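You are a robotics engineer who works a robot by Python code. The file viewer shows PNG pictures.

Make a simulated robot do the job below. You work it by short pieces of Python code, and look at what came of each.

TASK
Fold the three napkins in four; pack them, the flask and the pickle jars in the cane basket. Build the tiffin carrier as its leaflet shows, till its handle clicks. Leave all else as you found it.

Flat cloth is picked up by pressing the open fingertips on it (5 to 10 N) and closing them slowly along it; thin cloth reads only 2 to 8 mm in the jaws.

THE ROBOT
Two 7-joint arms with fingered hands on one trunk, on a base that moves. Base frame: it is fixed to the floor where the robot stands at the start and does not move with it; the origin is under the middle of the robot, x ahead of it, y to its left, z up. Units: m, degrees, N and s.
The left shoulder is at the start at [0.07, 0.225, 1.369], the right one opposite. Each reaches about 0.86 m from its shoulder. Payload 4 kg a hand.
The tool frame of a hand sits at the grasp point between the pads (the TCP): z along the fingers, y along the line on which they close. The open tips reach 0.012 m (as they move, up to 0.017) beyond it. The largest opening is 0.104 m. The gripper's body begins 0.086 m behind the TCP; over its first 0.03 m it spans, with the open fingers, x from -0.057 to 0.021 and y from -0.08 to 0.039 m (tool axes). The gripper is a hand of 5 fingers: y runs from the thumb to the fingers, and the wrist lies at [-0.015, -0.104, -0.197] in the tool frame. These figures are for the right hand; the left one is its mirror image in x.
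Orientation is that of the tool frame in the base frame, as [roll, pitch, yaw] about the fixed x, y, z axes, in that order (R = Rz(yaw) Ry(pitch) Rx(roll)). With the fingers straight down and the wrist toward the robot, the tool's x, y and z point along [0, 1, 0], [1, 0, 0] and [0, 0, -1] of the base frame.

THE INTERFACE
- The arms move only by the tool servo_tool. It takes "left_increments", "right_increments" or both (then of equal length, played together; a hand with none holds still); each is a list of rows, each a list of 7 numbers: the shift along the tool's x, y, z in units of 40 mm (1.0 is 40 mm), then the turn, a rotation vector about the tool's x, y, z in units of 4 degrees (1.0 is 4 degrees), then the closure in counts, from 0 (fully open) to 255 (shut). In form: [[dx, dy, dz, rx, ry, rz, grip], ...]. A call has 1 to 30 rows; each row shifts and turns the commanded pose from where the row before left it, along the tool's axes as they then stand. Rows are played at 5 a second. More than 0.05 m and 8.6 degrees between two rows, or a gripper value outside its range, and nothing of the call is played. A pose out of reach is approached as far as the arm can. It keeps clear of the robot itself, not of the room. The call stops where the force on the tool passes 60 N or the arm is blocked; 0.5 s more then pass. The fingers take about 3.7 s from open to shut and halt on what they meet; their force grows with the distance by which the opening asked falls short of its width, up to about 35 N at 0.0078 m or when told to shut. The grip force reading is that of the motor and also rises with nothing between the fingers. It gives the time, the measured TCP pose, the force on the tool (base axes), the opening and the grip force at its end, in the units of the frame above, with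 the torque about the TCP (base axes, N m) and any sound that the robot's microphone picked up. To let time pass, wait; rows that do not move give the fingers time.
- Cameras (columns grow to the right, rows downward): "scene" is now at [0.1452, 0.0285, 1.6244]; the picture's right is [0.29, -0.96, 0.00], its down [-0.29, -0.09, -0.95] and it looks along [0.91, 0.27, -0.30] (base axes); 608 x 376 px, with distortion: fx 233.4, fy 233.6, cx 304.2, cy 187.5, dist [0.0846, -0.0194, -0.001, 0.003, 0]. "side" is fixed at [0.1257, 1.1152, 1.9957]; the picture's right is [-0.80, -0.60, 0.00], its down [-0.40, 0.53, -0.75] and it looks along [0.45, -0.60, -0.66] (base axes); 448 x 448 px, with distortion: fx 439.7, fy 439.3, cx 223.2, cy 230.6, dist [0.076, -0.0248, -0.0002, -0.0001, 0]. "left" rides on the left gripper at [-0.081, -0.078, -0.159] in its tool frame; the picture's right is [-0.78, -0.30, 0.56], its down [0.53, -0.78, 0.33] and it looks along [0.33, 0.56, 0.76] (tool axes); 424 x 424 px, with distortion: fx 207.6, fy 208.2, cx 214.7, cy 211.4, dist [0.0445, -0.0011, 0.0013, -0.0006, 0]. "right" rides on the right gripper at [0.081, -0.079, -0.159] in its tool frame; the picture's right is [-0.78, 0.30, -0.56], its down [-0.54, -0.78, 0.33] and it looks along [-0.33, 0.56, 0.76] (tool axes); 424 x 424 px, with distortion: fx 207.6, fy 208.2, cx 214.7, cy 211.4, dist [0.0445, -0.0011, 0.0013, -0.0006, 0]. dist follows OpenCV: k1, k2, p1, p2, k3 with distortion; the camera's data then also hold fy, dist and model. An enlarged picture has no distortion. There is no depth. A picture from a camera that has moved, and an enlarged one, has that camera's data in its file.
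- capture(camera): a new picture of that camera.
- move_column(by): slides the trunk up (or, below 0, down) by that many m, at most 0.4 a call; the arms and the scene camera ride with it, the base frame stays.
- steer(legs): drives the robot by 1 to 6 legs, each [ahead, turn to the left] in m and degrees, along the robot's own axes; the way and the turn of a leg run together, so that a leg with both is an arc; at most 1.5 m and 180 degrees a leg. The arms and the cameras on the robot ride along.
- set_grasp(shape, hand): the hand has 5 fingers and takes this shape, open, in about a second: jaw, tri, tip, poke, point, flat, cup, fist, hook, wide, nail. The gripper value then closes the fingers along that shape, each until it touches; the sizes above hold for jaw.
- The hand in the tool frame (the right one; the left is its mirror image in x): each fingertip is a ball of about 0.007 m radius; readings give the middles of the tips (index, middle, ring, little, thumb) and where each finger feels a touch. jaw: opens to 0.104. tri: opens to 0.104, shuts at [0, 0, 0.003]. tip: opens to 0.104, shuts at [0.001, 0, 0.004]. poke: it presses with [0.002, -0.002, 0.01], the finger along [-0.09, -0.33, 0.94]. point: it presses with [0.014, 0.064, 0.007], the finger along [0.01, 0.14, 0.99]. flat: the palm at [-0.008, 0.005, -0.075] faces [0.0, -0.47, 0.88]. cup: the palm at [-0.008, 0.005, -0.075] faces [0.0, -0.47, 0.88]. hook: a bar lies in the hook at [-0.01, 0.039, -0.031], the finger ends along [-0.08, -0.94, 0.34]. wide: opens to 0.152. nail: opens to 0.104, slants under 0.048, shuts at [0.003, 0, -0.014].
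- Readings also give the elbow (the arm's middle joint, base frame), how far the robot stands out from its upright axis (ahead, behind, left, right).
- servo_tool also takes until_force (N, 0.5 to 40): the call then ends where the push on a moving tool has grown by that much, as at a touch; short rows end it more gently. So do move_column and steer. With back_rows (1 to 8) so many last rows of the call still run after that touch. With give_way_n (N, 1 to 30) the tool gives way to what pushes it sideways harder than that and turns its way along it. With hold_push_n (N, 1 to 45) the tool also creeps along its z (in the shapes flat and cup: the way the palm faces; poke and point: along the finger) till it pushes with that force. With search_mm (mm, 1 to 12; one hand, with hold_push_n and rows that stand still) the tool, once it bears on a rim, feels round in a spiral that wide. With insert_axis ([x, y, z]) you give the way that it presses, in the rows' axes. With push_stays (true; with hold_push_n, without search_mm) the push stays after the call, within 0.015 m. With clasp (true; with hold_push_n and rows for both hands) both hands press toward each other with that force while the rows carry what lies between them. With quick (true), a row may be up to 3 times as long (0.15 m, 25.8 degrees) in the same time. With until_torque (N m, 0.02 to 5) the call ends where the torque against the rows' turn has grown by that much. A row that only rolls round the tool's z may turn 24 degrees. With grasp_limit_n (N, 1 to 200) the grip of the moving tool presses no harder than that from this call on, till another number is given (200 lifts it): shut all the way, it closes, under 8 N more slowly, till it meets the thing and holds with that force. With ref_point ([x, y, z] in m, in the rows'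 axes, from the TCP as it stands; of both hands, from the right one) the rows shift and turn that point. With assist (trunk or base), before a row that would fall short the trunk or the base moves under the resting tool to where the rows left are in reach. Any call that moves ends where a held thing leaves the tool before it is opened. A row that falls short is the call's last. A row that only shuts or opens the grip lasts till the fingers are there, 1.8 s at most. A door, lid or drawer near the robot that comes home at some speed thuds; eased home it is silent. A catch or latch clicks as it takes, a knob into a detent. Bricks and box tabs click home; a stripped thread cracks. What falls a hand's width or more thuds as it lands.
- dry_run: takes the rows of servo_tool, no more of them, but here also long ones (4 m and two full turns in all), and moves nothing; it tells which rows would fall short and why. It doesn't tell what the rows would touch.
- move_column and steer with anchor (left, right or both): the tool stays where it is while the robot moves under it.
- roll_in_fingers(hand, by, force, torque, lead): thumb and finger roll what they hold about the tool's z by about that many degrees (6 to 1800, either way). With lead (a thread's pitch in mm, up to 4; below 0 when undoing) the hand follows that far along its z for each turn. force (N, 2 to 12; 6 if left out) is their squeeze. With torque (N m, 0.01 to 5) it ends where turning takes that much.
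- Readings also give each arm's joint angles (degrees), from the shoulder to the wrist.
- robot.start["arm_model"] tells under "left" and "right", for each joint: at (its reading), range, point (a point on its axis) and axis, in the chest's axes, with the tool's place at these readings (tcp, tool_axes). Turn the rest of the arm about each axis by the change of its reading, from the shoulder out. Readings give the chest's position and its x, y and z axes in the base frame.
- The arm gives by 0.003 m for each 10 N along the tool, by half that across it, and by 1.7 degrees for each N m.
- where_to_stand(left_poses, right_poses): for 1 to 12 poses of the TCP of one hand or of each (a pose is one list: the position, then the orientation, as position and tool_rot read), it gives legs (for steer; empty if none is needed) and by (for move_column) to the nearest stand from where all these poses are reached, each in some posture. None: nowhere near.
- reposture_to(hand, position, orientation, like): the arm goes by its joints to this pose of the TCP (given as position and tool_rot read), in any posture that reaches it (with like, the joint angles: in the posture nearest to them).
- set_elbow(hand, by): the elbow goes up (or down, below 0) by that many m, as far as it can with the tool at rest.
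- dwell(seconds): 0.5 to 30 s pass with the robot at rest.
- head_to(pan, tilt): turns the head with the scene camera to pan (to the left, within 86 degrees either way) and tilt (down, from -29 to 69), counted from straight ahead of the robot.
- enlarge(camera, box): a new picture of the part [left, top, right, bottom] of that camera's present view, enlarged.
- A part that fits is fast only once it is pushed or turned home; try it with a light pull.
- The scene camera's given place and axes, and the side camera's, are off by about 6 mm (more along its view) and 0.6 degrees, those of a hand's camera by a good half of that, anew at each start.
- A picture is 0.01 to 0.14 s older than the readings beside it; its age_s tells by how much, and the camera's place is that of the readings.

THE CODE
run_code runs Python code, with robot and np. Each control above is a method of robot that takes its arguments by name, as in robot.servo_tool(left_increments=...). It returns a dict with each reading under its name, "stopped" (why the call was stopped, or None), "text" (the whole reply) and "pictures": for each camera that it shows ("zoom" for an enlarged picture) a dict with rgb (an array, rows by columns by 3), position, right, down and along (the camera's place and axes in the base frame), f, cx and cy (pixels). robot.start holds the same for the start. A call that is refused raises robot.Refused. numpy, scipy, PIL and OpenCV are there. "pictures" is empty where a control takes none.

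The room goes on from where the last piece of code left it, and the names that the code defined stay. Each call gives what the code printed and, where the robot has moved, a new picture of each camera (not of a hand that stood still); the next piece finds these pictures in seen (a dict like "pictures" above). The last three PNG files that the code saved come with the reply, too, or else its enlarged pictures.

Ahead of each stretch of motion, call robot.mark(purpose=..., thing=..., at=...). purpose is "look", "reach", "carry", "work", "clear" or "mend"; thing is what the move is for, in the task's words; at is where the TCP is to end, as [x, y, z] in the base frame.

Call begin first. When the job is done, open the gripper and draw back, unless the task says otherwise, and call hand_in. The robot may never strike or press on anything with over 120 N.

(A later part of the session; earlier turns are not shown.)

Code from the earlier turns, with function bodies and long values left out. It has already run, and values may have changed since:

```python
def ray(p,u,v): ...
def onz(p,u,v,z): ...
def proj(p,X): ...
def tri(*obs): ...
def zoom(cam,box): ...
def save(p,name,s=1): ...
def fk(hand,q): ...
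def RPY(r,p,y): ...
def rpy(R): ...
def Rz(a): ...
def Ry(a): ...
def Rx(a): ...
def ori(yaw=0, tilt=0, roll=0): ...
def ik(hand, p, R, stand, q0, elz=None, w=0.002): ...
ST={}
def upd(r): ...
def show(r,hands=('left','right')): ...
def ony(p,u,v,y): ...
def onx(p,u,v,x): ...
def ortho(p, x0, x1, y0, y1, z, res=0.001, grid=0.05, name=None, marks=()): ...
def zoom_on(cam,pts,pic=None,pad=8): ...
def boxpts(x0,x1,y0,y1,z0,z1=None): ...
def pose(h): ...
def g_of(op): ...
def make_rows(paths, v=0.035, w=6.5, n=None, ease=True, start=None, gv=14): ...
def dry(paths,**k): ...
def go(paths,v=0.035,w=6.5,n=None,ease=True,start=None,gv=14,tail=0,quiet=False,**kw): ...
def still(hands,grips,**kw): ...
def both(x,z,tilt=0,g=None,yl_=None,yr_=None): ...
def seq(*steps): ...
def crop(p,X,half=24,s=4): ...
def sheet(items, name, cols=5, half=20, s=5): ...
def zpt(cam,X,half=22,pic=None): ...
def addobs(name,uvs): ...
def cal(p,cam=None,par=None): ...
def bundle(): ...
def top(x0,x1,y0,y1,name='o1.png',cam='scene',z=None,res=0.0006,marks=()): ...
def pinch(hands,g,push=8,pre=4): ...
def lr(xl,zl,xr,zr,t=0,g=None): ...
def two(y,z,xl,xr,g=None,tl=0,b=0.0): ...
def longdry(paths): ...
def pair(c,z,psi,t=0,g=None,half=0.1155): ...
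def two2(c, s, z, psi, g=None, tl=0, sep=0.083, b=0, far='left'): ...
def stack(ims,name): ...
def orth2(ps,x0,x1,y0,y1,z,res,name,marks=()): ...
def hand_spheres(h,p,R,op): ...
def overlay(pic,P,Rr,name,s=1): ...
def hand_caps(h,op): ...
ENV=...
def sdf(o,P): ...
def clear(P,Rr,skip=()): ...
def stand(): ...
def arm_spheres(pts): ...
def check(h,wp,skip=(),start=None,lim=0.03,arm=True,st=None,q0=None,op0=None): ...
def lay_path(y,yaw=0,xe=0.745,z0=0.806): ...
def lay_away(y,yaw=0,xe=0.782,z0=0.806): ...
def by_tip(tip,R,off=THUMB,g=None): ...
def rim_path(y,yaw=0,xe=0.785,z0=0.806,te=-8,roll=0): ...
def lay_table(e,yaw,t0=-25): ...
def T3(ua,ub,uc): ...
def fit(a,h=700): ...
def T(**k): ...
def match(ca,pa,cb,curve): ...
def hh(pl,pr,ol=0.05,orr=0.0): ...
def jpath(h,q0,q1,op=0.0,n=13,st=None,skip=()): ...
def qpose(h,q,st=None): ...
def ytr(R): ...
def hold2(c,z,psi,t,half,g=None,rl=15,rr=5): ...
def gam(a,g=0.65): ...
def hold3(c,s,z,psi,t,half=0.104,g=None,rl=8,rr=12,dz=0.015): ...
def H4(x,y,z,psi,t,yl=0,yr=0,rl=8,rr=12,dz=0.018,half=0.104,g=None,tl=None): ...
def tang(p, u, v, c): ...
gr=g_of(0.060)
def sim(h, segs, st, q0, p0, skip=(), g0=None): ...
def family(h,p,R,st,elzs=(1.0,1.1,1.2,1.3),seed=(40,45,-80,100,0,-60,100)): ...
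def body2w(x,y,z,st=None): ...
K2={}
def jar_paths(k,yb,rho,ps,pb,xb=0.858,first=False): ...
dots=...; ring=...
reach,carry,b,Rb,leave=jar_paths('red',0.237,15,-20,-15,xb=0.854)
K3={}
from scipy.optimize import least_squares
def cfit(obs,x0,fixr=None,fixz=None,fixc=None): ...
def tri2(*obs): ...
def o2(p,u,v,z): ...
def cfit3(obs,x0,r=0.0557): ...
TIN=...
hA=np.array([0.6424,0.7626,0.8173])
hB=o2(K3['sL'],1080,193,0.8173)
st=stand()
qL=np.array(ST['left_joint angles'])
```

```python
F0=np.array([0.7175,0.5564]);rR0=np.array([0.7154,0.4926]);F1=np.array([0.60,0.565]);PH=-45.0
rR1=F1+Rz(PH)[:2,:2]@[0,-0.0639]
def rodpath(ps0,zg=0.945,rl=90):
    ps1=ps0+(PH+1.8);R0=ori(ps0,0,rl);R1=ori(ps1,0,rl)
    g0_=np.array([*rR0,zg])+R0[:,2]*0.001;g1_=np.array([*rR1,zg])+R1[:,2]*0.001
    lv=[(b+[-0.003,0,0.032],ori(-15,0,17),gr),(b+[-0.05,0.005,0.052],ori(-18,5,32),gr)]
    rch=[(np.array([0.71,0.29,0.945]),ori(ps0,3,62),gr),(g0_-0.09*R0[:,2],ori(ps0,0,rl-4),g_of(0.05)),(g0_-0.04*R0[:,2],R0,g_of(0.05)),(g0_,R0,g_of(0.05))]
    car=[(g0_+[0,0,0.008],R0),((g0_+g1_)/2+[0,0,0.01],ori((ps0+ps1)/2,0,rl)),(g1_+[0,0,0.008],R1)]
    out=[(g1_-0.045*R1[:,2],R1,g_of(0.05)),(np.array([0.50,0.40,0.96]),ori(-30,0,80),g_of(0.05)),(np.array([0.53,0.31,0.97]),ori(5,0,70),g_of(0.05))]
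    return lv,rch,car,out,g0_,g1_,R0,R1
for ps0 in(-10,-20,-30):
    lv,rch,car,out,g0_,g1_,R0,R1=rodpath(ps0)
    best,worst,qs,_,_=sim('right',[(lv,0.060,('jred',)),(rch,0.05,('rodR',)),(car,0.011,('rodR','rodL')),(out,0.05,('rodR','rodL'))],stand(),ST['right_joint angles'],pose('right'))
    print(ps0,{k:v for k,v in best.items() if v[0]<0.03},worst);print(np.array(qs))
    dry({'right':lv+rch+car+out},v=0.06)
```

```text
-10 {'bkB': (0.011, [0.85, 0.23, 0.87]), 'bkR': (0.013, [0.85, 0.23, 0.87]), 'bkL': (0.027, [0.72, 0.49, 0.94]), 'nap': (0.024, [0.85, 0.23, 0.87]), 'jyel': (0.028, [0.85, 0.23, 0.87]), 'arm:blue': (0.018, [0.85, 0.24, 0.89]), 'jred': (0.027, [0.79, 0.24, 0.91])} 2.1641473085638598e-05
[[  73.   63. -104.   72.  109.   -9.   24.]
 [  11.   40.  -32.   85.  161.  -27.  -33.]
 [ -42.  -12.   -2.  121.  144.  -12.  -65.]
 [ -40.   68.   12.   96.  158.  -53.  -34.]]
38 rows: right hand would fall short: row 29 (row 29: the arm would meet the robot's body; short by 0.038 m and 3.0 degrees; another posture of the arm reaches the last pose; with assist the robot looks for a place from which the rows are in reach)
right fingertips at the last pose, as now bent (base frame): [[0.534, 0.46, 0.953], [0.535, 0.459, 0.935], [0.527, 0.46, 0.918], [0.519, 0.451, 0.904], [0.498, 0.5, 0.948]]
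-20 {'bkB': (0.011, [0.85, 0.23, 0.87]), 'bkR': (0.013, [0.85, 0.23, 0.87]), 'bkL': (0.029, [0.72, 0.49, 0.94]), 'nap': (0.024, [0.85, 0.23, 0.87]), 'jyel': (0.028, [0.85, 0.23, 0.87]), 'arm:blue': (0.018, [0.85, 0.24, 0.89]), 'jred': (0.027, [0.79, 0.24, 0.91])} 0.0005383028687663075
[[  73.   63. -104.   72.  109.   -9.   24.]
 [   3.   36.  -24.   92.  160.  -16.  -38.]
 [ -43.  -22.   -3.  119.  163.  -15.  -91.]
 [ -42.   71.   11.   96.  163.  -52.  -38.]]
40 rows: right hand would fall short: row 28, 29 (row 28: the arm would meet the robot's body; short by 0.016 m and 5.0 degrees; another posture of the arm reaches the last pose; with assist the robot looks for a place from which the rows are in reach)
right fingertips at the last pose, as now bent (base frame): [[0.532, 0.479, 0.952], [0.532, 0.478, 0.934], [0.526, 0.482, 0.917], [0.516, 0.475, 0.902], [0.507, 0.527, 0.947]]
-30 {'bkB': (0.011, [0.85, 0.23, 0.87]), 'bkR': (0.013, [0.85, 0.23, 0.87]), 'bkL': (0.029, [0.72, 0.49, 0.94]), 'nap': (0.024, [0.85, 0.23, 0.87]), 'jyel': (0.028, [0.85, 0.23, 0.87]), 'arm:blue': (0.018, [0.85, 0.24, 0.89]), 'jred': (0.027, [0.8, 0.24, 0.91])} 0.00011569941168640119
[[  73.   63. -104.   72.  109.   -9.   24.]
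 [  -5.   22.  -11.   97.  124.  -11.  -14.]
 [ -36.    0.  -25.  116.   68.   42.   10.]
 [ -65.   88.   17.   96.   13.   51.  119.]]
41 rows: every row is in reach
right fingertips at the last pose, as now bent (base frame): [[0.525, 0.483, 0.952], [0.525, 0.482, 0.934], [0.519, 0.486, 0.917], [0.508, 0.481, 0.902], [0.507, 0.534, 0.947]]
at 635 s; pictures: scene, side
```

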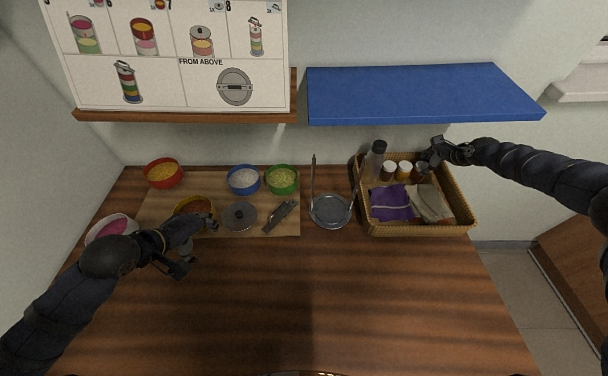

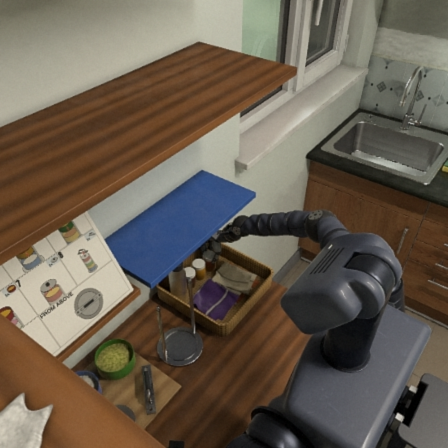

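```python
rL0=np.array([0.7195,0.6202]);rL1=F1+Rz(PH)[:2,:2]@[0,0.0639]
qn=[29,26,-8,73,35,-52,39]
for rl in(50,65,80):
  for ps0 in(20,0,-20):
    o=[]
    for c,ps in((rR0,ps0),(rR1,ps0-43)):
        q,e,er,pts=ik('right',[*c,0.93],ori(ps,0,rl),st,qn,elz=1.0);o.append((q.round(0).tolist(),round(e,3),pts[3].round(2).tolist()))
    print('R',rl,ps0,o)
for rl in(50,65,80):
  for ps0 in(70,45,20,0):
    o=[]
    for c,ps in((rL0,ps0),(rL1,ps0-43)):
        q,e,er,pts=ik('left',[*c,0.93],ori(ps,0,-rl),st,qL,elz=1.0);o.append((q.round(0).tolist(),round(e,3),pts[3].round(2).tolist()))
    print('L',rl,ps0,o)
```

```text
R 50 20 [([22.0, 22.0, -5.0, 82.0, 76.0, -76.0, -3.0], np.float64(0.0), [0.37, 0.31, 1.0]), ([-28.0, 16.0, -3.0, 136.0, 24.0, -47.0, 50.0], np.float64(0.0), [0.1, 0.35, 0.98])]
R 50 0 [([12.0, 29.0, -10.0, 97.0, 67.0, -55.0, 22.0], np.float64(0.0), [0.31, 0.28, 0.99]), ([-35.0, -12.0, -4.0, 138.0, -0.0, -44.0, 50.0], np.float64(0.0), [0.06, 0.51, 1.0])]
R 50 -20 [([4.0, 27.0, -11.0, 109.0, 37.0, -47.0, 54.0], np.float64(0.0), [0.27, 0.29, 0.98]), ([-40.0, -22.0, -14.0, 135.0, -41.0, -39.0, 80.0], np.float64(0.0), [0.06, 0.57, 1.03])]
R 65 20 [([23.0, 17.0, 4.0, 71.0, 83.0, -82.0, -7.0], np.float64(0.0), [0.38, 0.34, 0.99]), ([-32.0, 20.0, -2.0, 128.0, 46.0, -27.0, 42.0], np.float64(0.0), [0.08, 0.33, 1.0])]
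R 65 0 [([9.0, 21.0, -1.0, 89.0, 81.0, -57.0, 9.0], np.float64(0.0), [0.3, 0.32, 0.97]), ([-39.0, -8.0, -0.0, 132.0, 23.0, -26.0, 43.0], np.float64(0.0), [0.04, 0.48, 1.01])]
R 65 -20 [([0.0, 28.0, -10.0, 103.0, 57.0, -31.0, 43.0], np.float64(0.0), [0.25, 0.28, 0.98]), ([-44.0, -22.0, -9.0, 130.0, -36.0, -16.0, 90.0], np.float64(0.0), [0.04, 0.57, 1.04])]
R 80 20 [([26.0, 11.0, 12.0, 58.0, 87.0, -89.0, -10.0], np.float64(0.0), [0.39, 0.36, 0.99]), ([-31.0, -0.0, 11.0, 119.0, 85.0, -40.0, 0.0], np.float64(0.0), [0.08, 0.44, 0.98])]
R 80 0 [([10.0, 10.0, 12.0, 80.0, 88.0, -67.0, -0.0], np.float64(0.0), [0.31, 0.37, 0.96]), ([-39.0, 7.0, -6.0, 123.0, 41.0, -2.0, 44.0], np.float64(0.0), [0.04, 0.4, 1.0])]
R 80 -20 [([-2.0, 10.0, 6.0, 95.0, 83.0, -40.0, 10.0], np.float64(0.0), [0.24, 0.38, 0.95]), ([-44.0, -18.0, -6.0, 121.0, 34.0, 6.0, 33.0], np.float64(0.0), [0.03, 0.55, 1.03])]
L 50 70 [([9.0, -18.0, -38.0, 90.0, -61.0, -78.0, 124.0], np.float64(0.0), [0.3, 0.77, 0.97]), ([-14.0, -22.0, -20.0, 115.0, -14.0, -49.0, 50.0], np.float64(0.0), [0.18, 0.76, 0.97])]
L 50 45 [([-2.0, -22.0, -22.0, 102.0, -40.0, -51.0, 84.0], np.float64(0.0), [0.25, 0.76, 0.97]), ([-2.0, -8.0, -16.0, 112.0, 21.0, -61.0, 31.0], np.float64(0.0), [0.25, 0.84, 0.95])]
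L 50 20 [([2.0, -22.0, -8.0, 104.0, 1.0, -53.0, 37.0], np.float64(0.0), [0.27, 0.76, 0.97]), ([15.0, 9.0, -23.0, 99.0, 54.0, -64.0, 19.0], np.float64(0.0), [0.34, 0.93, 0.96])]
L 50 0 [([13.0, -2.0, -16.0, 98.0, 30.0, -58.0, 32.0], np.float64(0.0), [0.33, 0.87, 0.95]), ([24.0, 4.0, -19.0, 84.0, 65.0, -81.0, -2.0], np.float64(0.0), [0.39, 0.9, 0.98])]
L 65 70 [([8.0, -12.0, -44.0, 88.0, -67.0, -71.0, 144.0], np.float64(0.0), [0.29, 0.81, 0.96]), ([-18.0, -22.0, -14.0, 112.0, 9.0, -33.0, 38.0], np.float64(0.0), [0.16, 0.76, 0.98])]
L 65 45 [([-8.0, -22.0, -18.0, 101.0, -39.0, -30.0, 91.0], np.float64(0.0), [0.22, 0.76, 0.97]), ([-4.0, -4.0, -13.0, 107.0, 42.0, -49.0, 26.0], np.float64(0.0), [0.24, 0.86, 0.94])]
L 65 20 [([-1.0, -20.0, -4.0, 101.0, 23.0, -42.0, 28.0], np.float64(0.0), [0.25, 0.77, 0.96]), ([12.0, 5.0, -16.0, 92.0, 69.0, -64.0, 10.0], np.float64(0.0), [0.33, 0.91, 0.95])]
L 65 0 [([10.0, -1.0, -13.0, 93.0, 50.0, -48.0, 24.0], np.float64(0.0), [0.32, 0.88, 0.95]), ([24.0, -0.0, -11.0, 74.0, 73.0, -85.0, -6.0], np.float64(0.0), [0.39, 0.88, 0.98])]
L 80 70 [([13.0, -4.0, -55.0, 82.0, -73.0, -74.0, 169.0], np.float64(0.0), [0.32, 0.85, 0.95]), ([-19.0, -17.0, -13.0, 106.0, 45.0, -19.0, 18.0], np.float64(0.0), [0.16, 0.79, 0.97])]
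L 80 45 [([-10.0, -22.0, -14.0, 95.0, -52.0, -9.0, 112.0], np.float64(0.0), [0.21, 0.76, 0.97]), ([-6.0, -6.0, -8.0, 99.0, 67.0, -45.0, 9.0], np.float64(0.0), [0.23, 0.85, 0.94])]
L 80 20 [([-2.0, -14.0, -6.0, 94.0, 53.0, -29.0, 16.0], np.float64(0.0), [0.25, 0.81, 0.95]), ([10.0, -3.0, -5.0, 83.0, 78.0, -70.0, 1.0], np.float64(0.0), [0.32, 0.87, 0.95])]
L 80 0 [([8.0, -7.0, -3.0, 85.0, 69.0, -50.0, 5.0], np.float64(0.0), [0.31, 0.84, 0.95]), ([25.0, -5.0, -3.0, 63.0, 79.0, -90.0, -8.0], np.float64(0.0), [0.4, 0.86, 0.98])]
at 635 s; pictures: none, as the robot has not moved
```

```python
def rodpathL(ps0,zg=0.945,rl=-80):
    ps1=ps0+(PH+1.8);R0=ori(ps0,0,rl);R1=ori(ps1,0,rl)
    g0_=np.array([*rL0,zg])+R0[:,2]*0.004;g1_=np.array([*rL1,zg])+R1[:,2]*0.004
    rch=[(np.array([0.63,0.80,0.95]),ori(0,2,-48),g_of(0.06)),(g0_-0.08*R0[:,2],ori(ps0,0,rl+3),g_of(0.05)),(g0_-0.035*R0[:,2],R0,g_of(0.05)),(g0_,R0,g_of(0.05))]
    car=[(g0_+[0,0,0.008],R0),((g0_+g1_)/2+[0,0,0.01],ori((ps0+ps1)/2,0,rl)),(g1_+[0,0,0.008],R1)]
    out=[(g1_-0.045*R1[:,2],R1,g_of(0.05)),(np.array([0.66,0.74,0.95]),ori(-20,3,-45),g_of(0.08))]
    return rch,car,out,g0_,g1_,R0,R1
for ps0 in(8,15):
    rch,car,out,g0_,g1_,R0,R1=rodpathL(ps0)
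    best,worst,qs,_,_=sim('left',[(rch,0.055,('rodL',)),(car,0.011,('rodR','rodL')),(out,0.05,('rodR','rodL'))],stand(),ST['left_joint angles'],pose('left'))
    print(ps0,{k:v for k,v in best.items() if v[0]<0.03},worst);print(np.array(qs))
    dry({'left':rch+car+out},v=0.06)
for rl,ps in((55,10),(50,20)):
    lv=[(b+[-0.003,0,0.030],ori(-15,0,15),gr),(b+[-0.05,0.005,0.048],ori(-10,5,22),gr),(np.array([0.69,0.29,0.935]),ori(5,3,36),gr),(np.array([0.53,0.35,0.95]),ori(ps,0,rl),gr)]
    best,worst,qs,_,_=sim('right',[([w],0.060,('jred',)) for w in lv],stand(),ST['right_joint angles'],pose('right'))
    print({k:v for k,v in best.items() if v[0]<0.03},worst);print(np.array(qs))
    dry({'right':lv},v=0.06)
```

```text
8 {} 3.24261422093617e-06
[[  5.  -3. -12.  92.  63. -35.  19.]
 [ 20.   5. -17.  76.  91. -73.   1.]
 [ 12.  23. -13. 107.  63. -66.  17.]]
26 rows: every row is in reach
left fingertips at the last pose, as now bent (base frame): [[0.698, 0.72, 0.953], [0.702, 0.731, 0.941], [0.707, 0.745, 0.931], [0.715, 0.764, 0.93], [0.619, 0.751, 0.946]]
15 {} 3.776366183686809e-06
[[  1.  -6. -12.  95.  54. -29.  25.]
 [ 16.   6. -17.  83.  89. -65.   4.]
 [ 12.  25. -15. 107.  64. -65.  18.]]
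27 rows: every row is in reach
left fingertips at the last pose, as now bent (base frame): [[0.698, 0.72, 0.953], [0.702, 0.731, 0.941], [0.707, 0.745, 0.931], [0.715, 0.764, 0.93], [0.619, 0.751, 0.946]]
{'bkB': (0.01, [0.85, 0.23, 0.87]), 'bkR': (0.011, [0.85, 0.23, 0.87]), 'br0.215': (0.029, [0.85, 0.24, 0.89]), 'nap': (0.02, [0.85, 0.23, 0.87]), 'jyel': (0.028, [0.85, 0.23, 0.87]), 'arm:blue': (0.016, [0.85, 0.24, 0.89]), 'arm:br0.215': (0.029, [0.85, 0.24, 0.89])} 0.00034050242858309215
[[  78.   48. -110.   54.  101.  -23.   24.]
 [  76.   61. -107.   71.  103.  -15.   19.]
 [  57.   76.  -84.   88.  139.  -27.  -23.]
 [ -47.   80.   12.  106.  157.  -36.  -40.]]
24 rows: every row is in reach
right fingertips at the last pose, as now bent (base frame): [[0.555, 0.363, 0.953], [0.558, 0.353, 0.938], [0.554, 0.339, 0.927], [0.558, 0.321, 0.921], [0.503, 0.35, 0.95]]
{'bkB': (0.01, [0.85, 0.23, 0.87]), 'bkR': (0.011, [0.85, 0.23, 0.87]), 'br0.215': (0.029, [0.85, 0.24, 0.89]), 'nap': (0.02, [0.85, 0.23, 0.87]), 'jyel': (0.028, [0.85, 0.23, 0.87]), 'arm:blue': (0.016, [0.85, 0.24, 0.89]), 'arm:br0.215': (0.029, [0.85, 0.24, 0.89])} 1.0938084334423489e-05
[[  78.   48. -110.   54.  101.  -23.   24.]
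 [  76.   61. -107.   71.  103.  -15.   19.]
 [  57.   76.  -84.   88.  139.  -27.  -23.]
 [  46.   89.  -84.  104.  163.  -40.  -49.]]
22 rows: every row is in reach
right fingertips at the last pose, as now bent (base frame): [[0.553, 0.368, 0.953], [0.558, 0.358, 0.939], [0.557, 0.343, 0.928], [0.564, 0.325, 0.925], [0.504, 0.346, 0.95]]
at 635 s; pictures: scene, side
```

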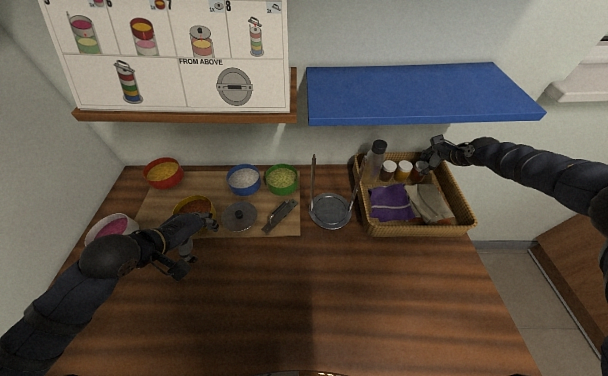

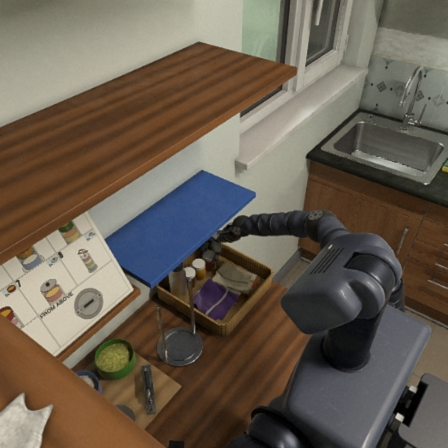

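```python
robot.mark(purpose='clear',thing='pickle jar (red)',at=[0.53,0.35,0.95])
r=go({'right':[(pose('right')[0],pose('right')[1],gr)]},gv=40,grasp_limit_n=200,quiet=True)
r=robot.set_elbow(hand='right',by=-0.13);upd(r);show(r,('right',))
lv=[(b+[-0.003,0,0.030],ori(-15,0,15),gr),(b+[-0.05,0.005,0.048],ori(-10,5,22),gr),(np.array([0.69,0.29,0.935]),ori(5,3,36),gr),(np.array([0.53,0.35,0.95]),ori(15,0,52),gr)]
best,worst,qs,_,_=sim('right',[([w],0.060,('jred',)) for w in lv],stand(),ST['right_joint angles'],pose('right'))
print({k:v for k,v in best.items() if v[0]<0.03},worst);print(np.array(qs))
d=dry({'right':lv},v=0.06)
```

```text
t 639.6 stopped: None | base [0.1668, 0.6622, -0.7] chest z 1.2721
  right [0.8533, 0.2355, 0.8584] [179.9, -15.2, 75.2] F [-0.6, 1.8, 0.1] M [-0.07, -0.12, -0.09] open 0.0596 gf 0.1 q [40.9, 30.9, -14.3, 48.6, 45.3, -50.7, 4.0] el [0.433, 0.269, 1.069]
  * stops so far 2
{'bkB': (0.01, [0.85, 0.24, 0.87]), 'bkR': (0.011, [0.85, 0.24, 0.87]), 'br0.215': (0.029, [0.85, 0.24, 0.89]), 'nap': (0.019, [0.85, 0.24, 0.87]), 'jyel': (0.028, [0.85, 0.24, 0.87]), 'arm:br0.215': (0.029, [0.85, 0.24, 0.89])} 4.278104302613327e-06
[[ 41.  33. -14.  54.  44. -55.   8.]
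 [ 27.  38.  -6.  71.  55. -55.   6.]
 [  8.  43.   7.  88.  81. -66.  -4.]
 [-19.  39.  24. 105. 100. -77.  -8.]]
12 rows: every row is in reach
right fingertips at the last pose, as now bent (base frame): [[0.565, 0.367, 0.953], [0.567, 0.357, 0.94], [0.572, 0.344, 0.929], [0.577, 0.326, 0.924], [0.493, 0.343, 0.949]]
at 640 s; pictures: scene, right, side
```

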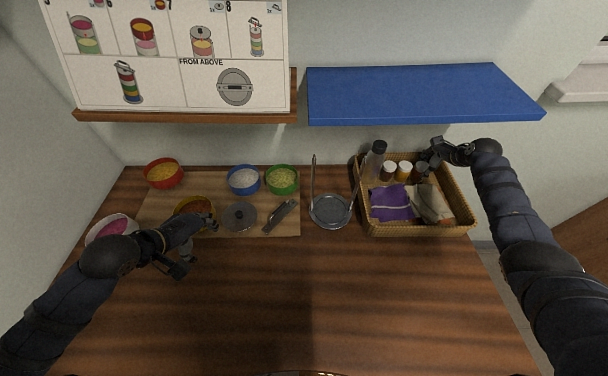

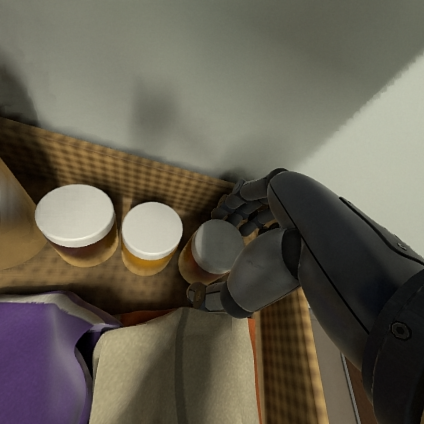

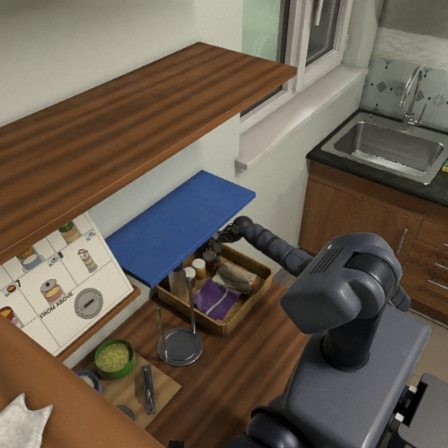

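```python
rch,car,out,g0_,g1_,R0,R1=rodpathL(10)
r=go({'right':lv[:2]},v=0.025,quiet=True)
if not r['stopped']:
    robot.mark(purpose='reach',thing='tiffin carrier frame (left rod)',at=g0_.tolist())
    P={'right':[lv[2],(np.array([0.58,0.335,0.947]),ori(12,0,47),gr),lv[3]],'left':rch[:3]}
    if 'every row' in dry(P,v=0.05)['text']: r=go(P,v=0.04)
zl=cal(zoom('left',[130,130,350,350]),'left')
rod=lambda c,z0=0.81,z1=1.06,n=26: np.c_[np.full(n,c[0]),np.full(n,c[1]),np.linspace(z0,z1,n)]
dots(zl,np.vstack([rod(rL0),rod(rR0)]),'a.png')
```

```text
16 rows: every row is in reach
left fingertips at the last pose, as now bent (base frame): [[0.756, 0.652, 0.956], [0.756, 0.655, 0.939], [0.755, 0.661, 0.923], [0.754, 0.678, 0.91], [0.672, 0.64, 0.95]]
right fingertips at the last pose, as now bent (base frame): [[0.563, 0.364, 0.952], [0.566, 0.354, 0.939], [0.571, 0.342, 0.928], [0.577, 0.324, 0.923], [0.492, 0.34, 0.948]]
t 644.7 stopped: None | base [0.1669, 0.6622, -0.7] chest z 1.2722
  right [0.5293, 0.3474, 0.9489] [179.7, -52.2, 105.3] F [-2.0, 0.4, -2.9] M [0.4, -0.01, -0.33] open 0.0596 gf 0.0 q [-18.6, 38.9, 24.1, 104.9, 100.4, -77.4, -8.2] el [0.168, 0.224, 1.028]
  left [0.7143, 0.6494, 0.9513] [180.0, 80.1, 99.9] F [-0.2, 0.0, 1.5] M [0.12, 0.04, -0.17] open 0.0503 gf 0.0 q [5.8, 11.9, -22.1, 96.3, 65.2, -24.1, 32.0] el [0.292, 0.947, 0.951]
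  * left joints allow a turn about the tool's z of [0.0, -170.0]
  * right joints allow a turn about the tool's z of [190.0, -150.0]
  * stops so far 2
at 645 s; pictures: scene, right, left, side, a.png
```

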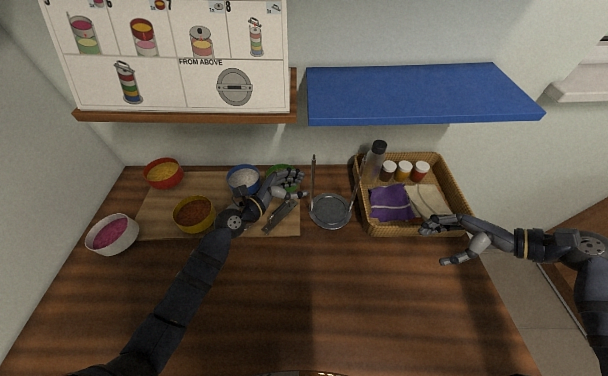

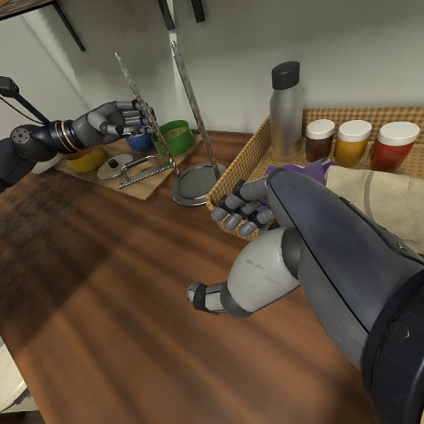

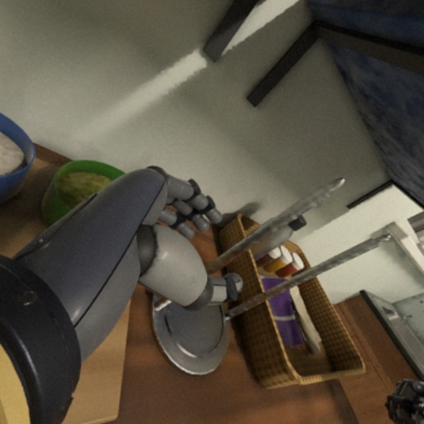

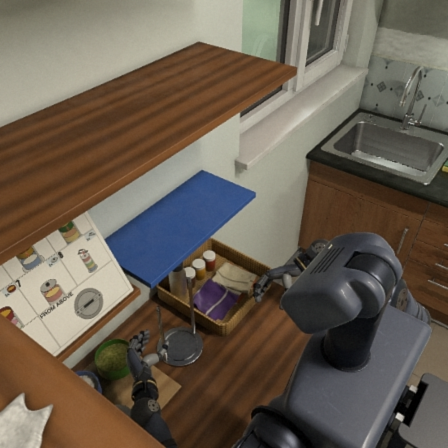

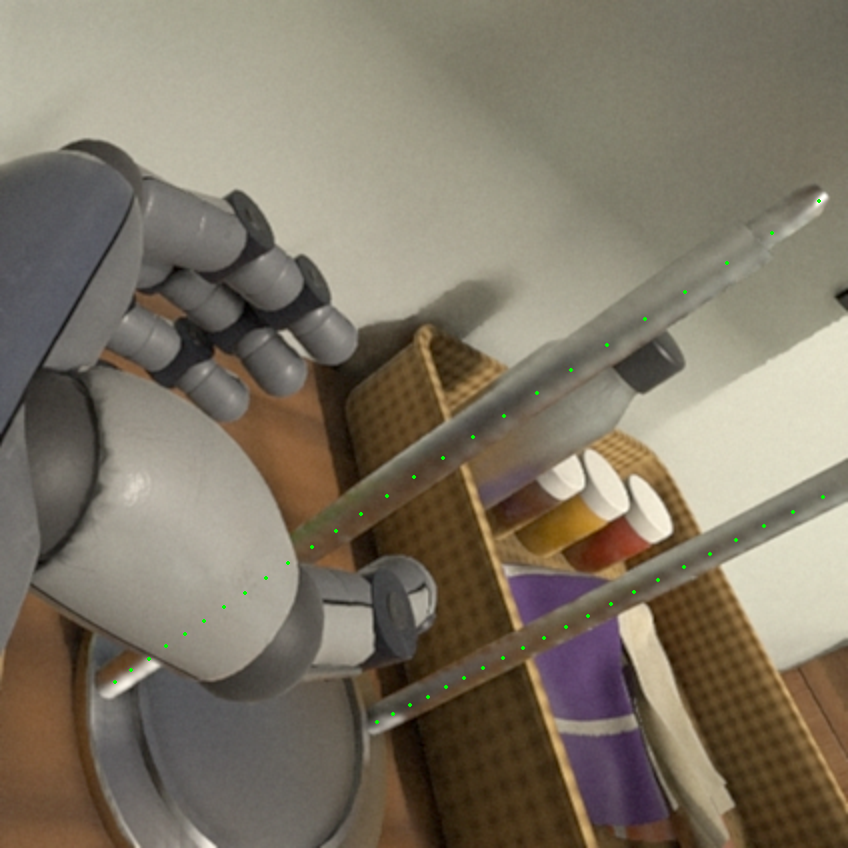

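```python
r=go({'left':rch[3:]},v=0.02,quiet=True)
r=still('left',[255,255],grasp_limit_n=30)
zl=cal(zoom('left',[150,160,290,300]),'left');save(zl,'a.png',2)
```

```text
t 648.6 stopped: None | base [0.1668, 0.6622, -0.7] chest z 1.2717
  left [0.7195, 0.6162, 0.9443] [177.7, 79.9, 97.6] F [-0.5, -1.2, 2.6] M [0.28, -0.13, -0.04] open 0.0011 gf 29.8 q [9.3, 11.4, -28.7, 92.8, 59.0, -18.6, 38.7] el [0.31, 0.942, 0.954]
  * left_mean force [-0.59, 0.44, 1.39]
  * left_touch [[-0.007, 0.0069, -0.0116], [0.0083, 0.002, -0.0019], [0.0272, 0.006, -0.0014], [0.0462, 0.0022, -0.0062], None]
  * right_mean force [-2.7, 0.49, -2.83]
  * left joints allow a turn about the tool's z of [0.0, -50.0]
  * stops so far 2
at 649 s; pictures: scene, left, side, a.png
```

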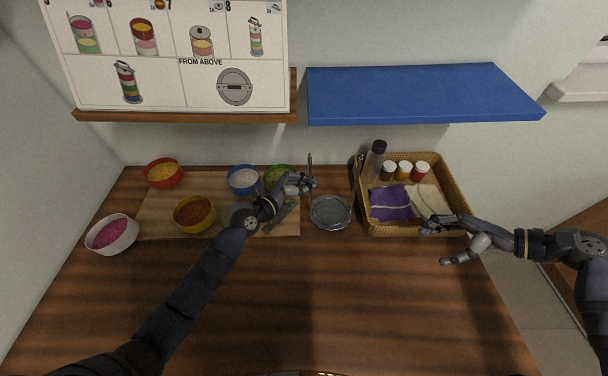

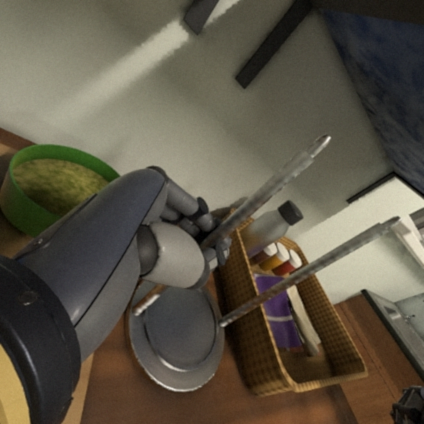

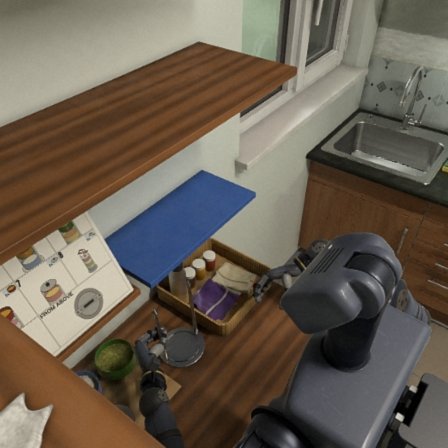

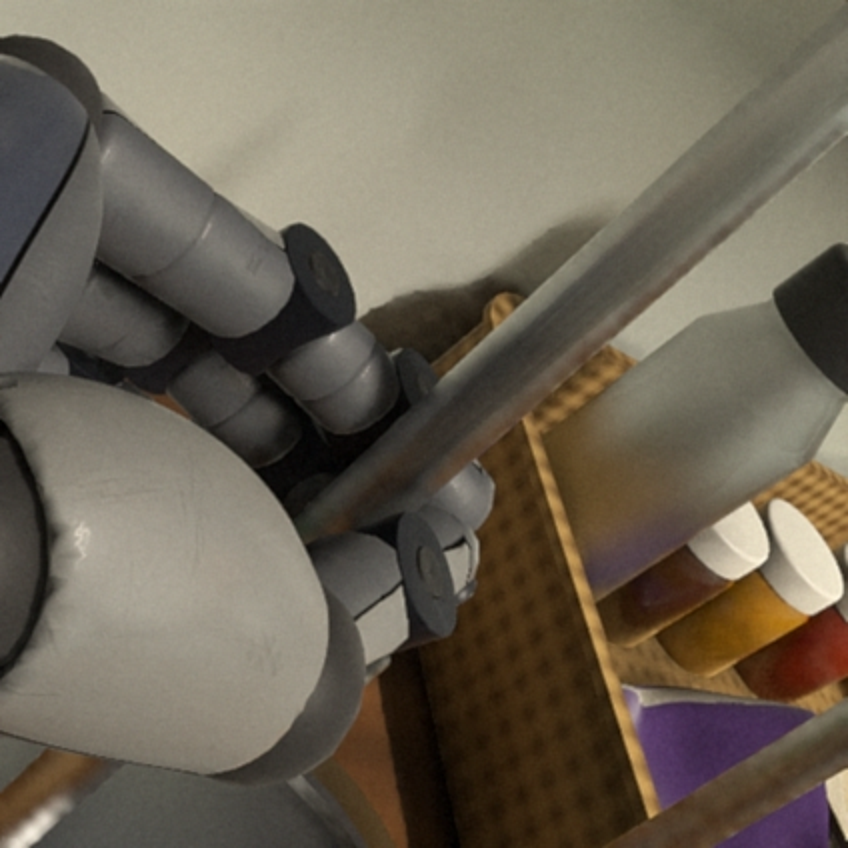

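```python
print(ST['left_fingertips'],ST.get('left_touch'))
zs=cal(zoom('scene',[270,140,375,240]),'scene');dots(zs,np.vstack([rod(rL0),rod(rR0),ring(F0,0.072,0.806)]),'a.png')
zr=cal(zoom('right',[85,30,255,215]),'right');dots(zr,np.vstack([rod(rL0),rod(rR0),ring(F0,0.072,0.806)]),'b.png')
zd=cal(zoom('side',[130,265,230,385]),'side');dots(zd,np.vstack([rod(rL0),rod(rR0),ring(F0,0.072,0.806)]),'c.png')
```

```text
[[-0.0062, 0.0049, 0.0024], [0.0093, 0.0025, 0.0019], [0.0282, 0.0091, 0.0001], [0.0431, 0.0041, -0.0117], [0.0001, -0.0043, 0.0009]] [[-0.007, 0.0069, -0.0116], [0.0083, 0.002, -0.0019], [0.0272, 0.006, -0.0014], [0.0462, 0.0022, -0.0062], None]
at 649 s; pictures: a.png, b.png, c.png
```

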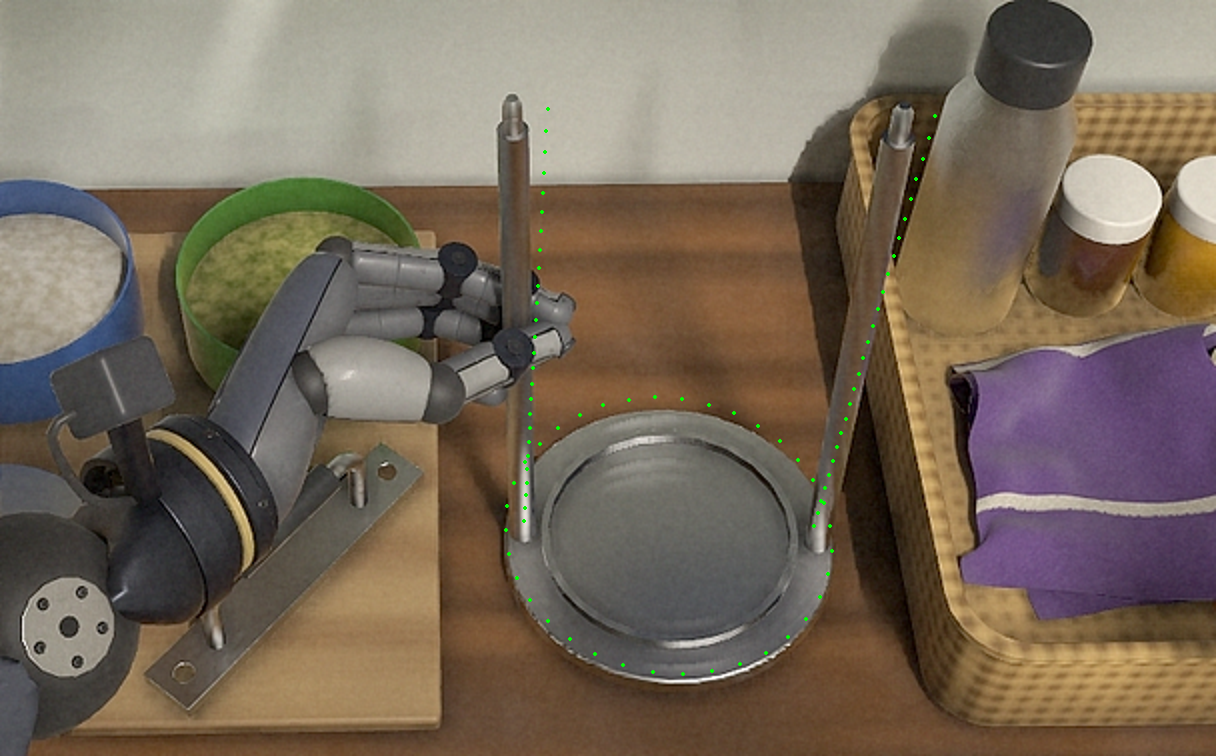

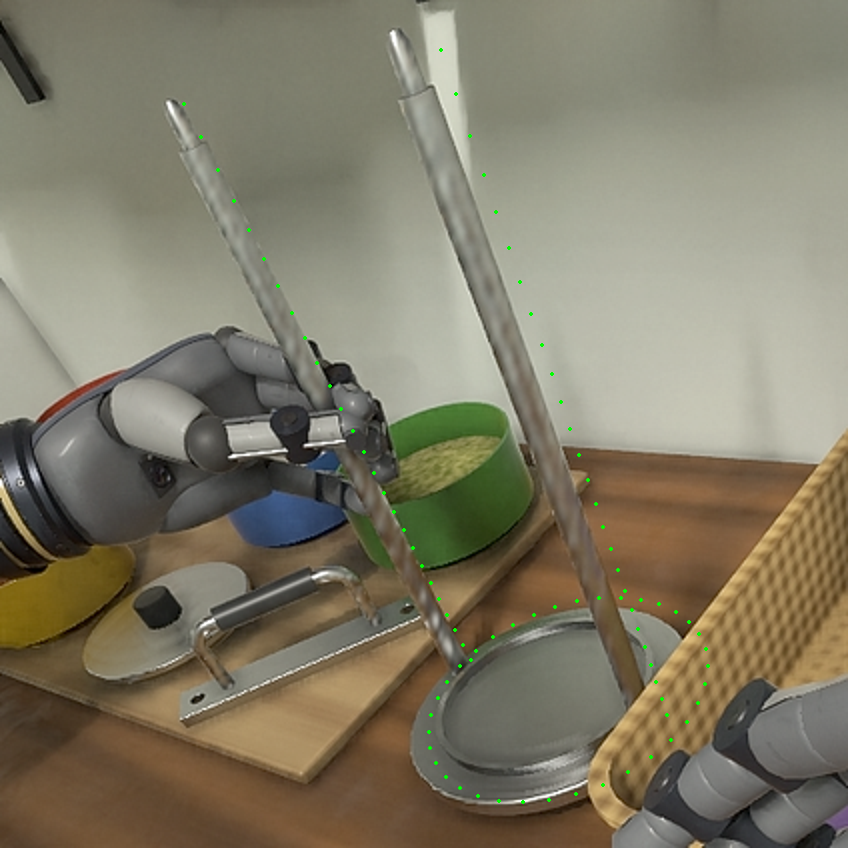

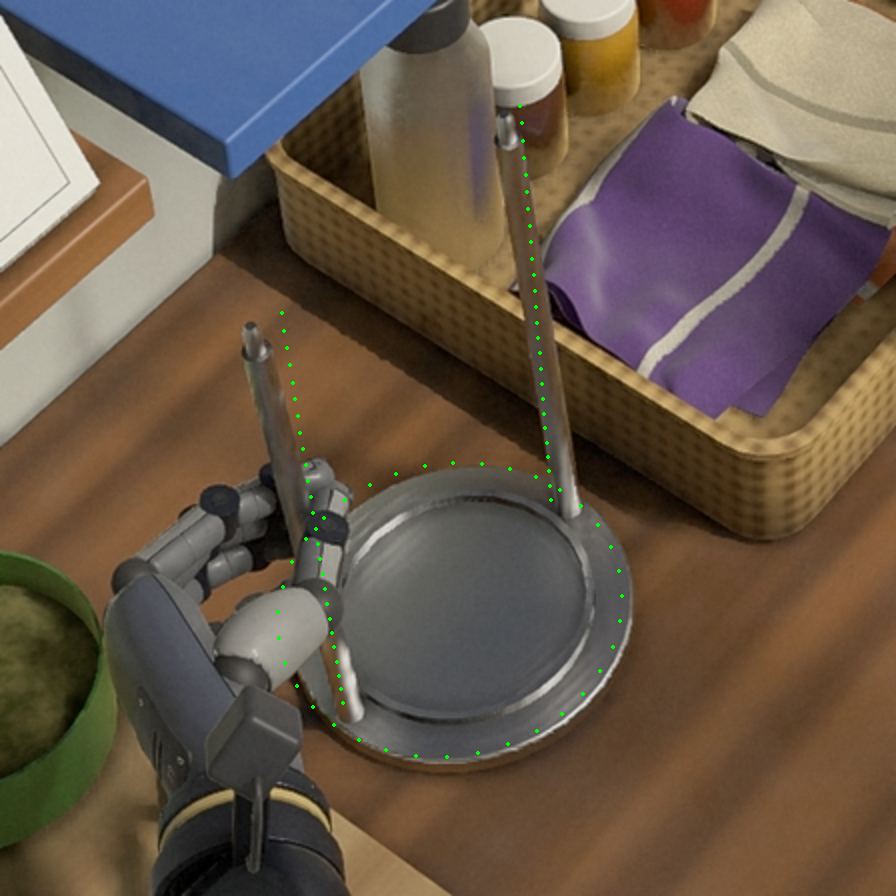

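```python
pl_=tri2((zs,(512,96)),(zr,(171,100)),(zd,(250,325)));pr_=tri2((zs,(904,106)),(zr,(396,31)),(zd,(506,115)))
fl_=tri2((zs,(522,538)),(zr,(458,668)),(zd,(352,714)));fr_=tri2((zs,(817,548)),(zd,(571,510)))
for a_,b_ in((pl_,fl_),(pr_,fr_)):
    d=a_-b_;print(np.degrees(d[:2]/d[2]).round(1),np.linalg.norm(d).round(4))
print(np.degrees(np.arctan2(*(pl_-pr_)[1::-1]))-90,np.linalg.norm(pl_-pr_))
```

```text
[0.7237 0.6317 1.0612] [np.float64(0.5), np.float64(0.5), np.float64(0.1)]
[0.7128 0.504  1.0665] [np.float64(0.5), np.float64(0.2), np.float64(0.5)]
[0.7115 0.6218 0.8104] [np.float64(1.4), np.float64(0.3), np.float64(1.2)]
[0.7036 0.4927 0.8111] [np.float64(0.6), np.float64(0.6)]
[2.8 2.3] 0.2513
[2.1 2.6] 0.2557
-4.8865502262136005 0.128288677845196
at 649 s; pictures: none, as the robot has not moved
```

```python
def frame_pose(pl,pr,ax):
    zf=ax/np.linalg.norm(ax);yf=(pl-pr);yf=yf-zf*(yf@zf);yf/=np.linalg.norm(yf);Rf=np.c_[np.cross(yf,zf),yf,zf]
    return (pl+pr)/2-zf*0.260,Rf   # underside centre
pf,Rf=frame_pose(pl_,pr_,(pl_+pr_)-(fl_+fr_));print(pf,rpy(Rf))
ph_,Rh_=pose('left');Rrel=Rf.T@Rh_;prel=Rf.T@(ph_-pf)
def hand_for(c,z,yaw): return (np.array([*c,z])+Rz(yaw)@prel,Rz(yaw)@Rrel)
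car=[hand_for([0.711,0.562],0.813,-6),hand_for([0.655,0.563],0.815,-26),hand_for(F1,0.809,PH)]
for w in car: print(w[0].round(4),np.round(ytr(w[1]),1))
d=dry({'left':car},v=0.03)
robot.mark(purpose='carry',thing='tiffin carrier frame, out from under the shelf',at=car[-1][0].tolist())
r=go({'left':car[:1]},v=0.005,w=2,until_force=15)
def fpts(c,yaw,z=0.80):
    a=Rz(yaw)[:2,:2]@[0,0.0639];return np.vstack([rod(c+a,z+0.01,z+0.26),rod(c-a,z+0.01,z+0.26),ring(c,0.072,z+0.006)])
zs=cal(zoom('scene',[270,140,375,240]),'scene');dots(zs,fpts(np.array([0.711,0.562]),-6,0.813),'a.png')
zr=cal(zoom('right',[85,20,255,215]),'right');dots(zr,fpts(np.array([0.711,0.562]),-6,0.813),'b.png')
```

```text
[0.7073 0.557  0.8043] [-2.6072  2.2079 -4.9774]
[0.7183 0.6152 0.9558] [ -6.  15. -78.]
[0.68   0.6105 0.9578] [-26.  15. -78.]
[0.6391 0.6017 0.9518] [-45.  15. -78.]
9 rows: every row is in reach
left fingertips at the last pose, as now bent (base frame): [[0.641, 0.597, 0.957], [0.643, 0.6, 0.942], [0.651, 0.602, 0.926], [0.655, 0.617, 0.912], [0.636, 0.603, 0.951]]
t 650.3 stopped: None | base [0.1669, 0.6622, -0.7] chest z 1.2717
  left [0.7189, 0.6156, 0.9546] [167.3, 77.6, 86.4] F [-0.3, -0.3, -5.2] M [0.01, -0.18, -0.06] open 0.0 gf 29.8 q [9.6, 11.4, -28.1, 94.8, 56.0, -20.8, 39.1] el [0.312, 0.942, 0.954]
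  * left_touch [[-0.0064, 0.0085, -0.011], None, [0.0279, 0.0043, -0.0038], [0.0421, 0.0029, -0.0097], [-0.0001, -0.0011, -0.0053]]
  * left joints allow a turn about the tool's z of [0.0, -40.0]
  * stops so far 2
at 650 s; pictures: scene, left, side, a.png, b.png
```

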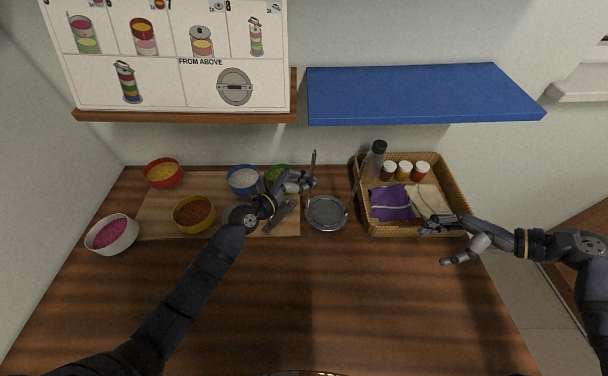

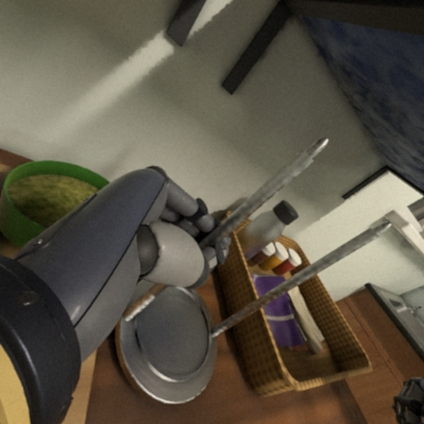

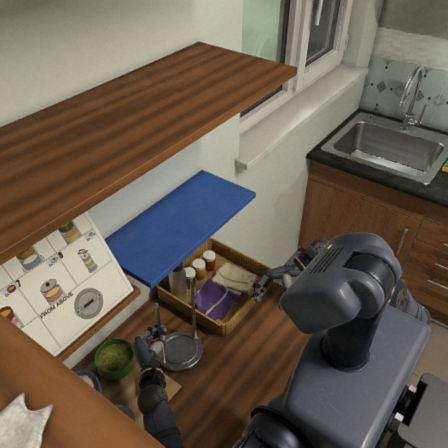

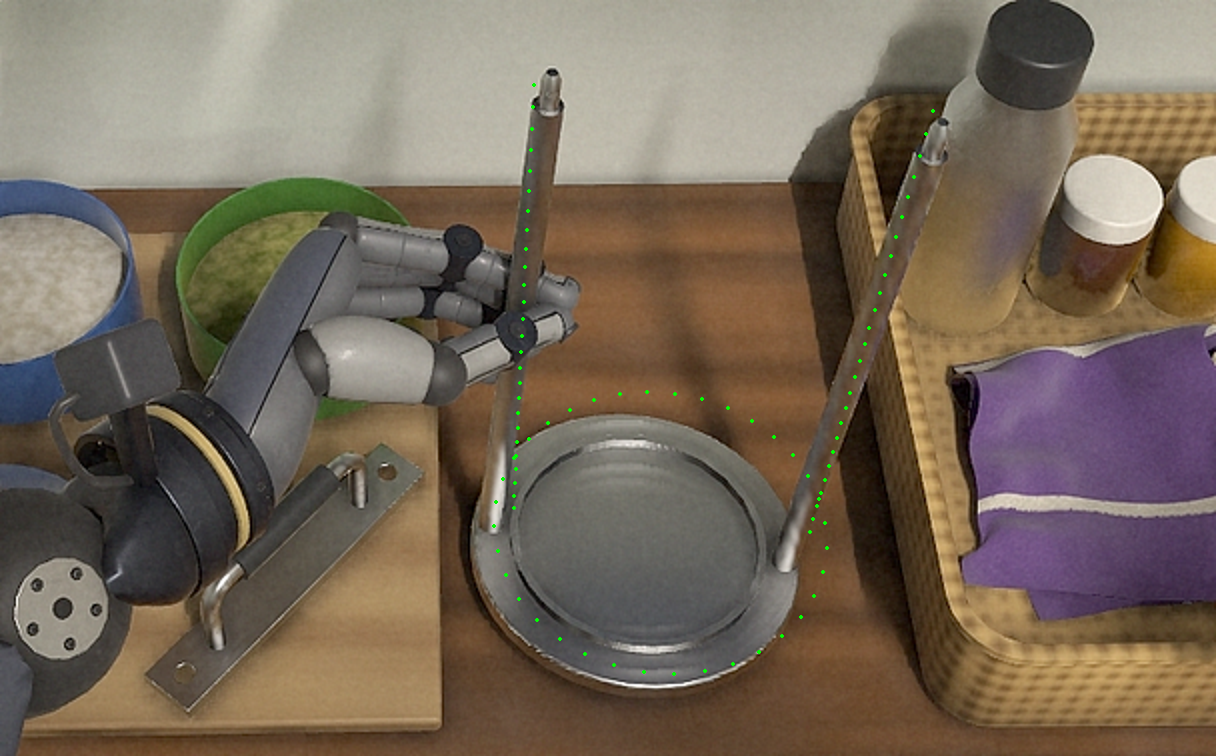

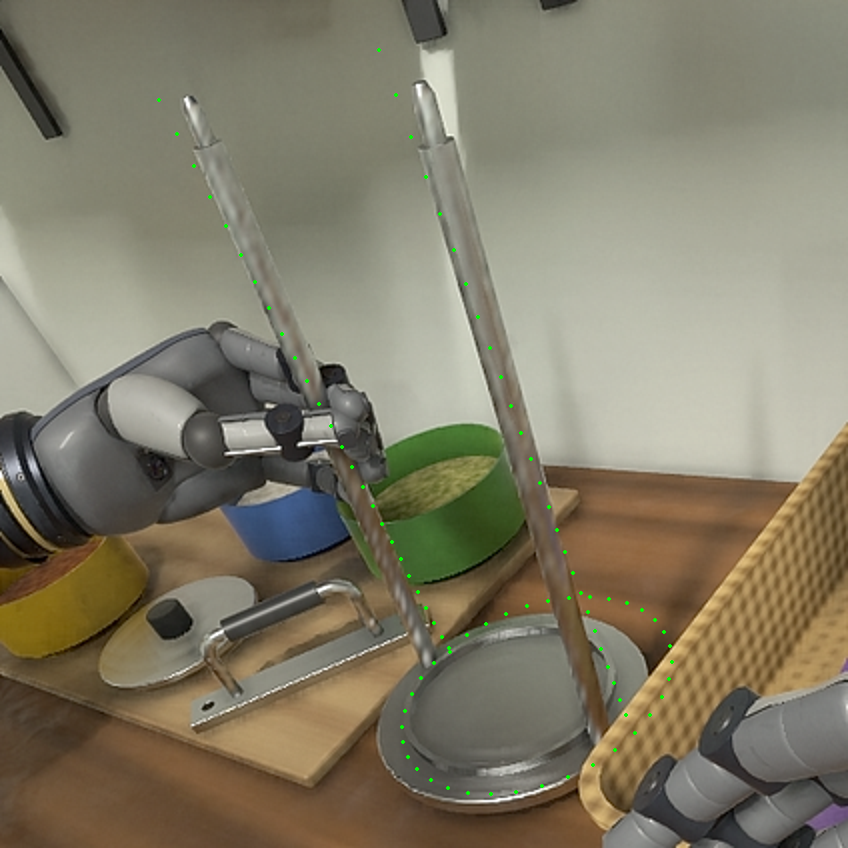

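```python
zd=cal(zoom('side',[130,265,230,385]),'side');save(zd,'c.png',2)
pl_=tri2((zs,(552,72)),(zr,(189,97)));pr_=tri2((zs,(943,121)),(zr,(420,82)))
fl_=tri2((zs,(491,527)),(zr,(431,663)))
d=pl_-fl_;print(np.degrees(d[:2]/d[2]).round(1),np.linalg.norm(d))
pf,Rf=frame_pose(pl_,pr_,pl_-fl_);print(pf,rpy(Rf),np.degrees((pl_-pr_)[2]/0.128))
```

```text
[0.7254 0.6192 1.0706] [np.float64(0.3), np.float64(0.3)]
[0.709  0.4923 1.0636] [np.float64(0.2), np.float64(0.2)]
[0.7102 0.6353 0.8191] [np.float64(0.2), np.float64(0.2)]
[ 3.5 -3.7] 0.25255472656903327
[0.7016 0.5723 0.8081] [ 3.1996  3.8846 -7.1533] 3.1343768969636177
at 650 s; pictures: c.png
```

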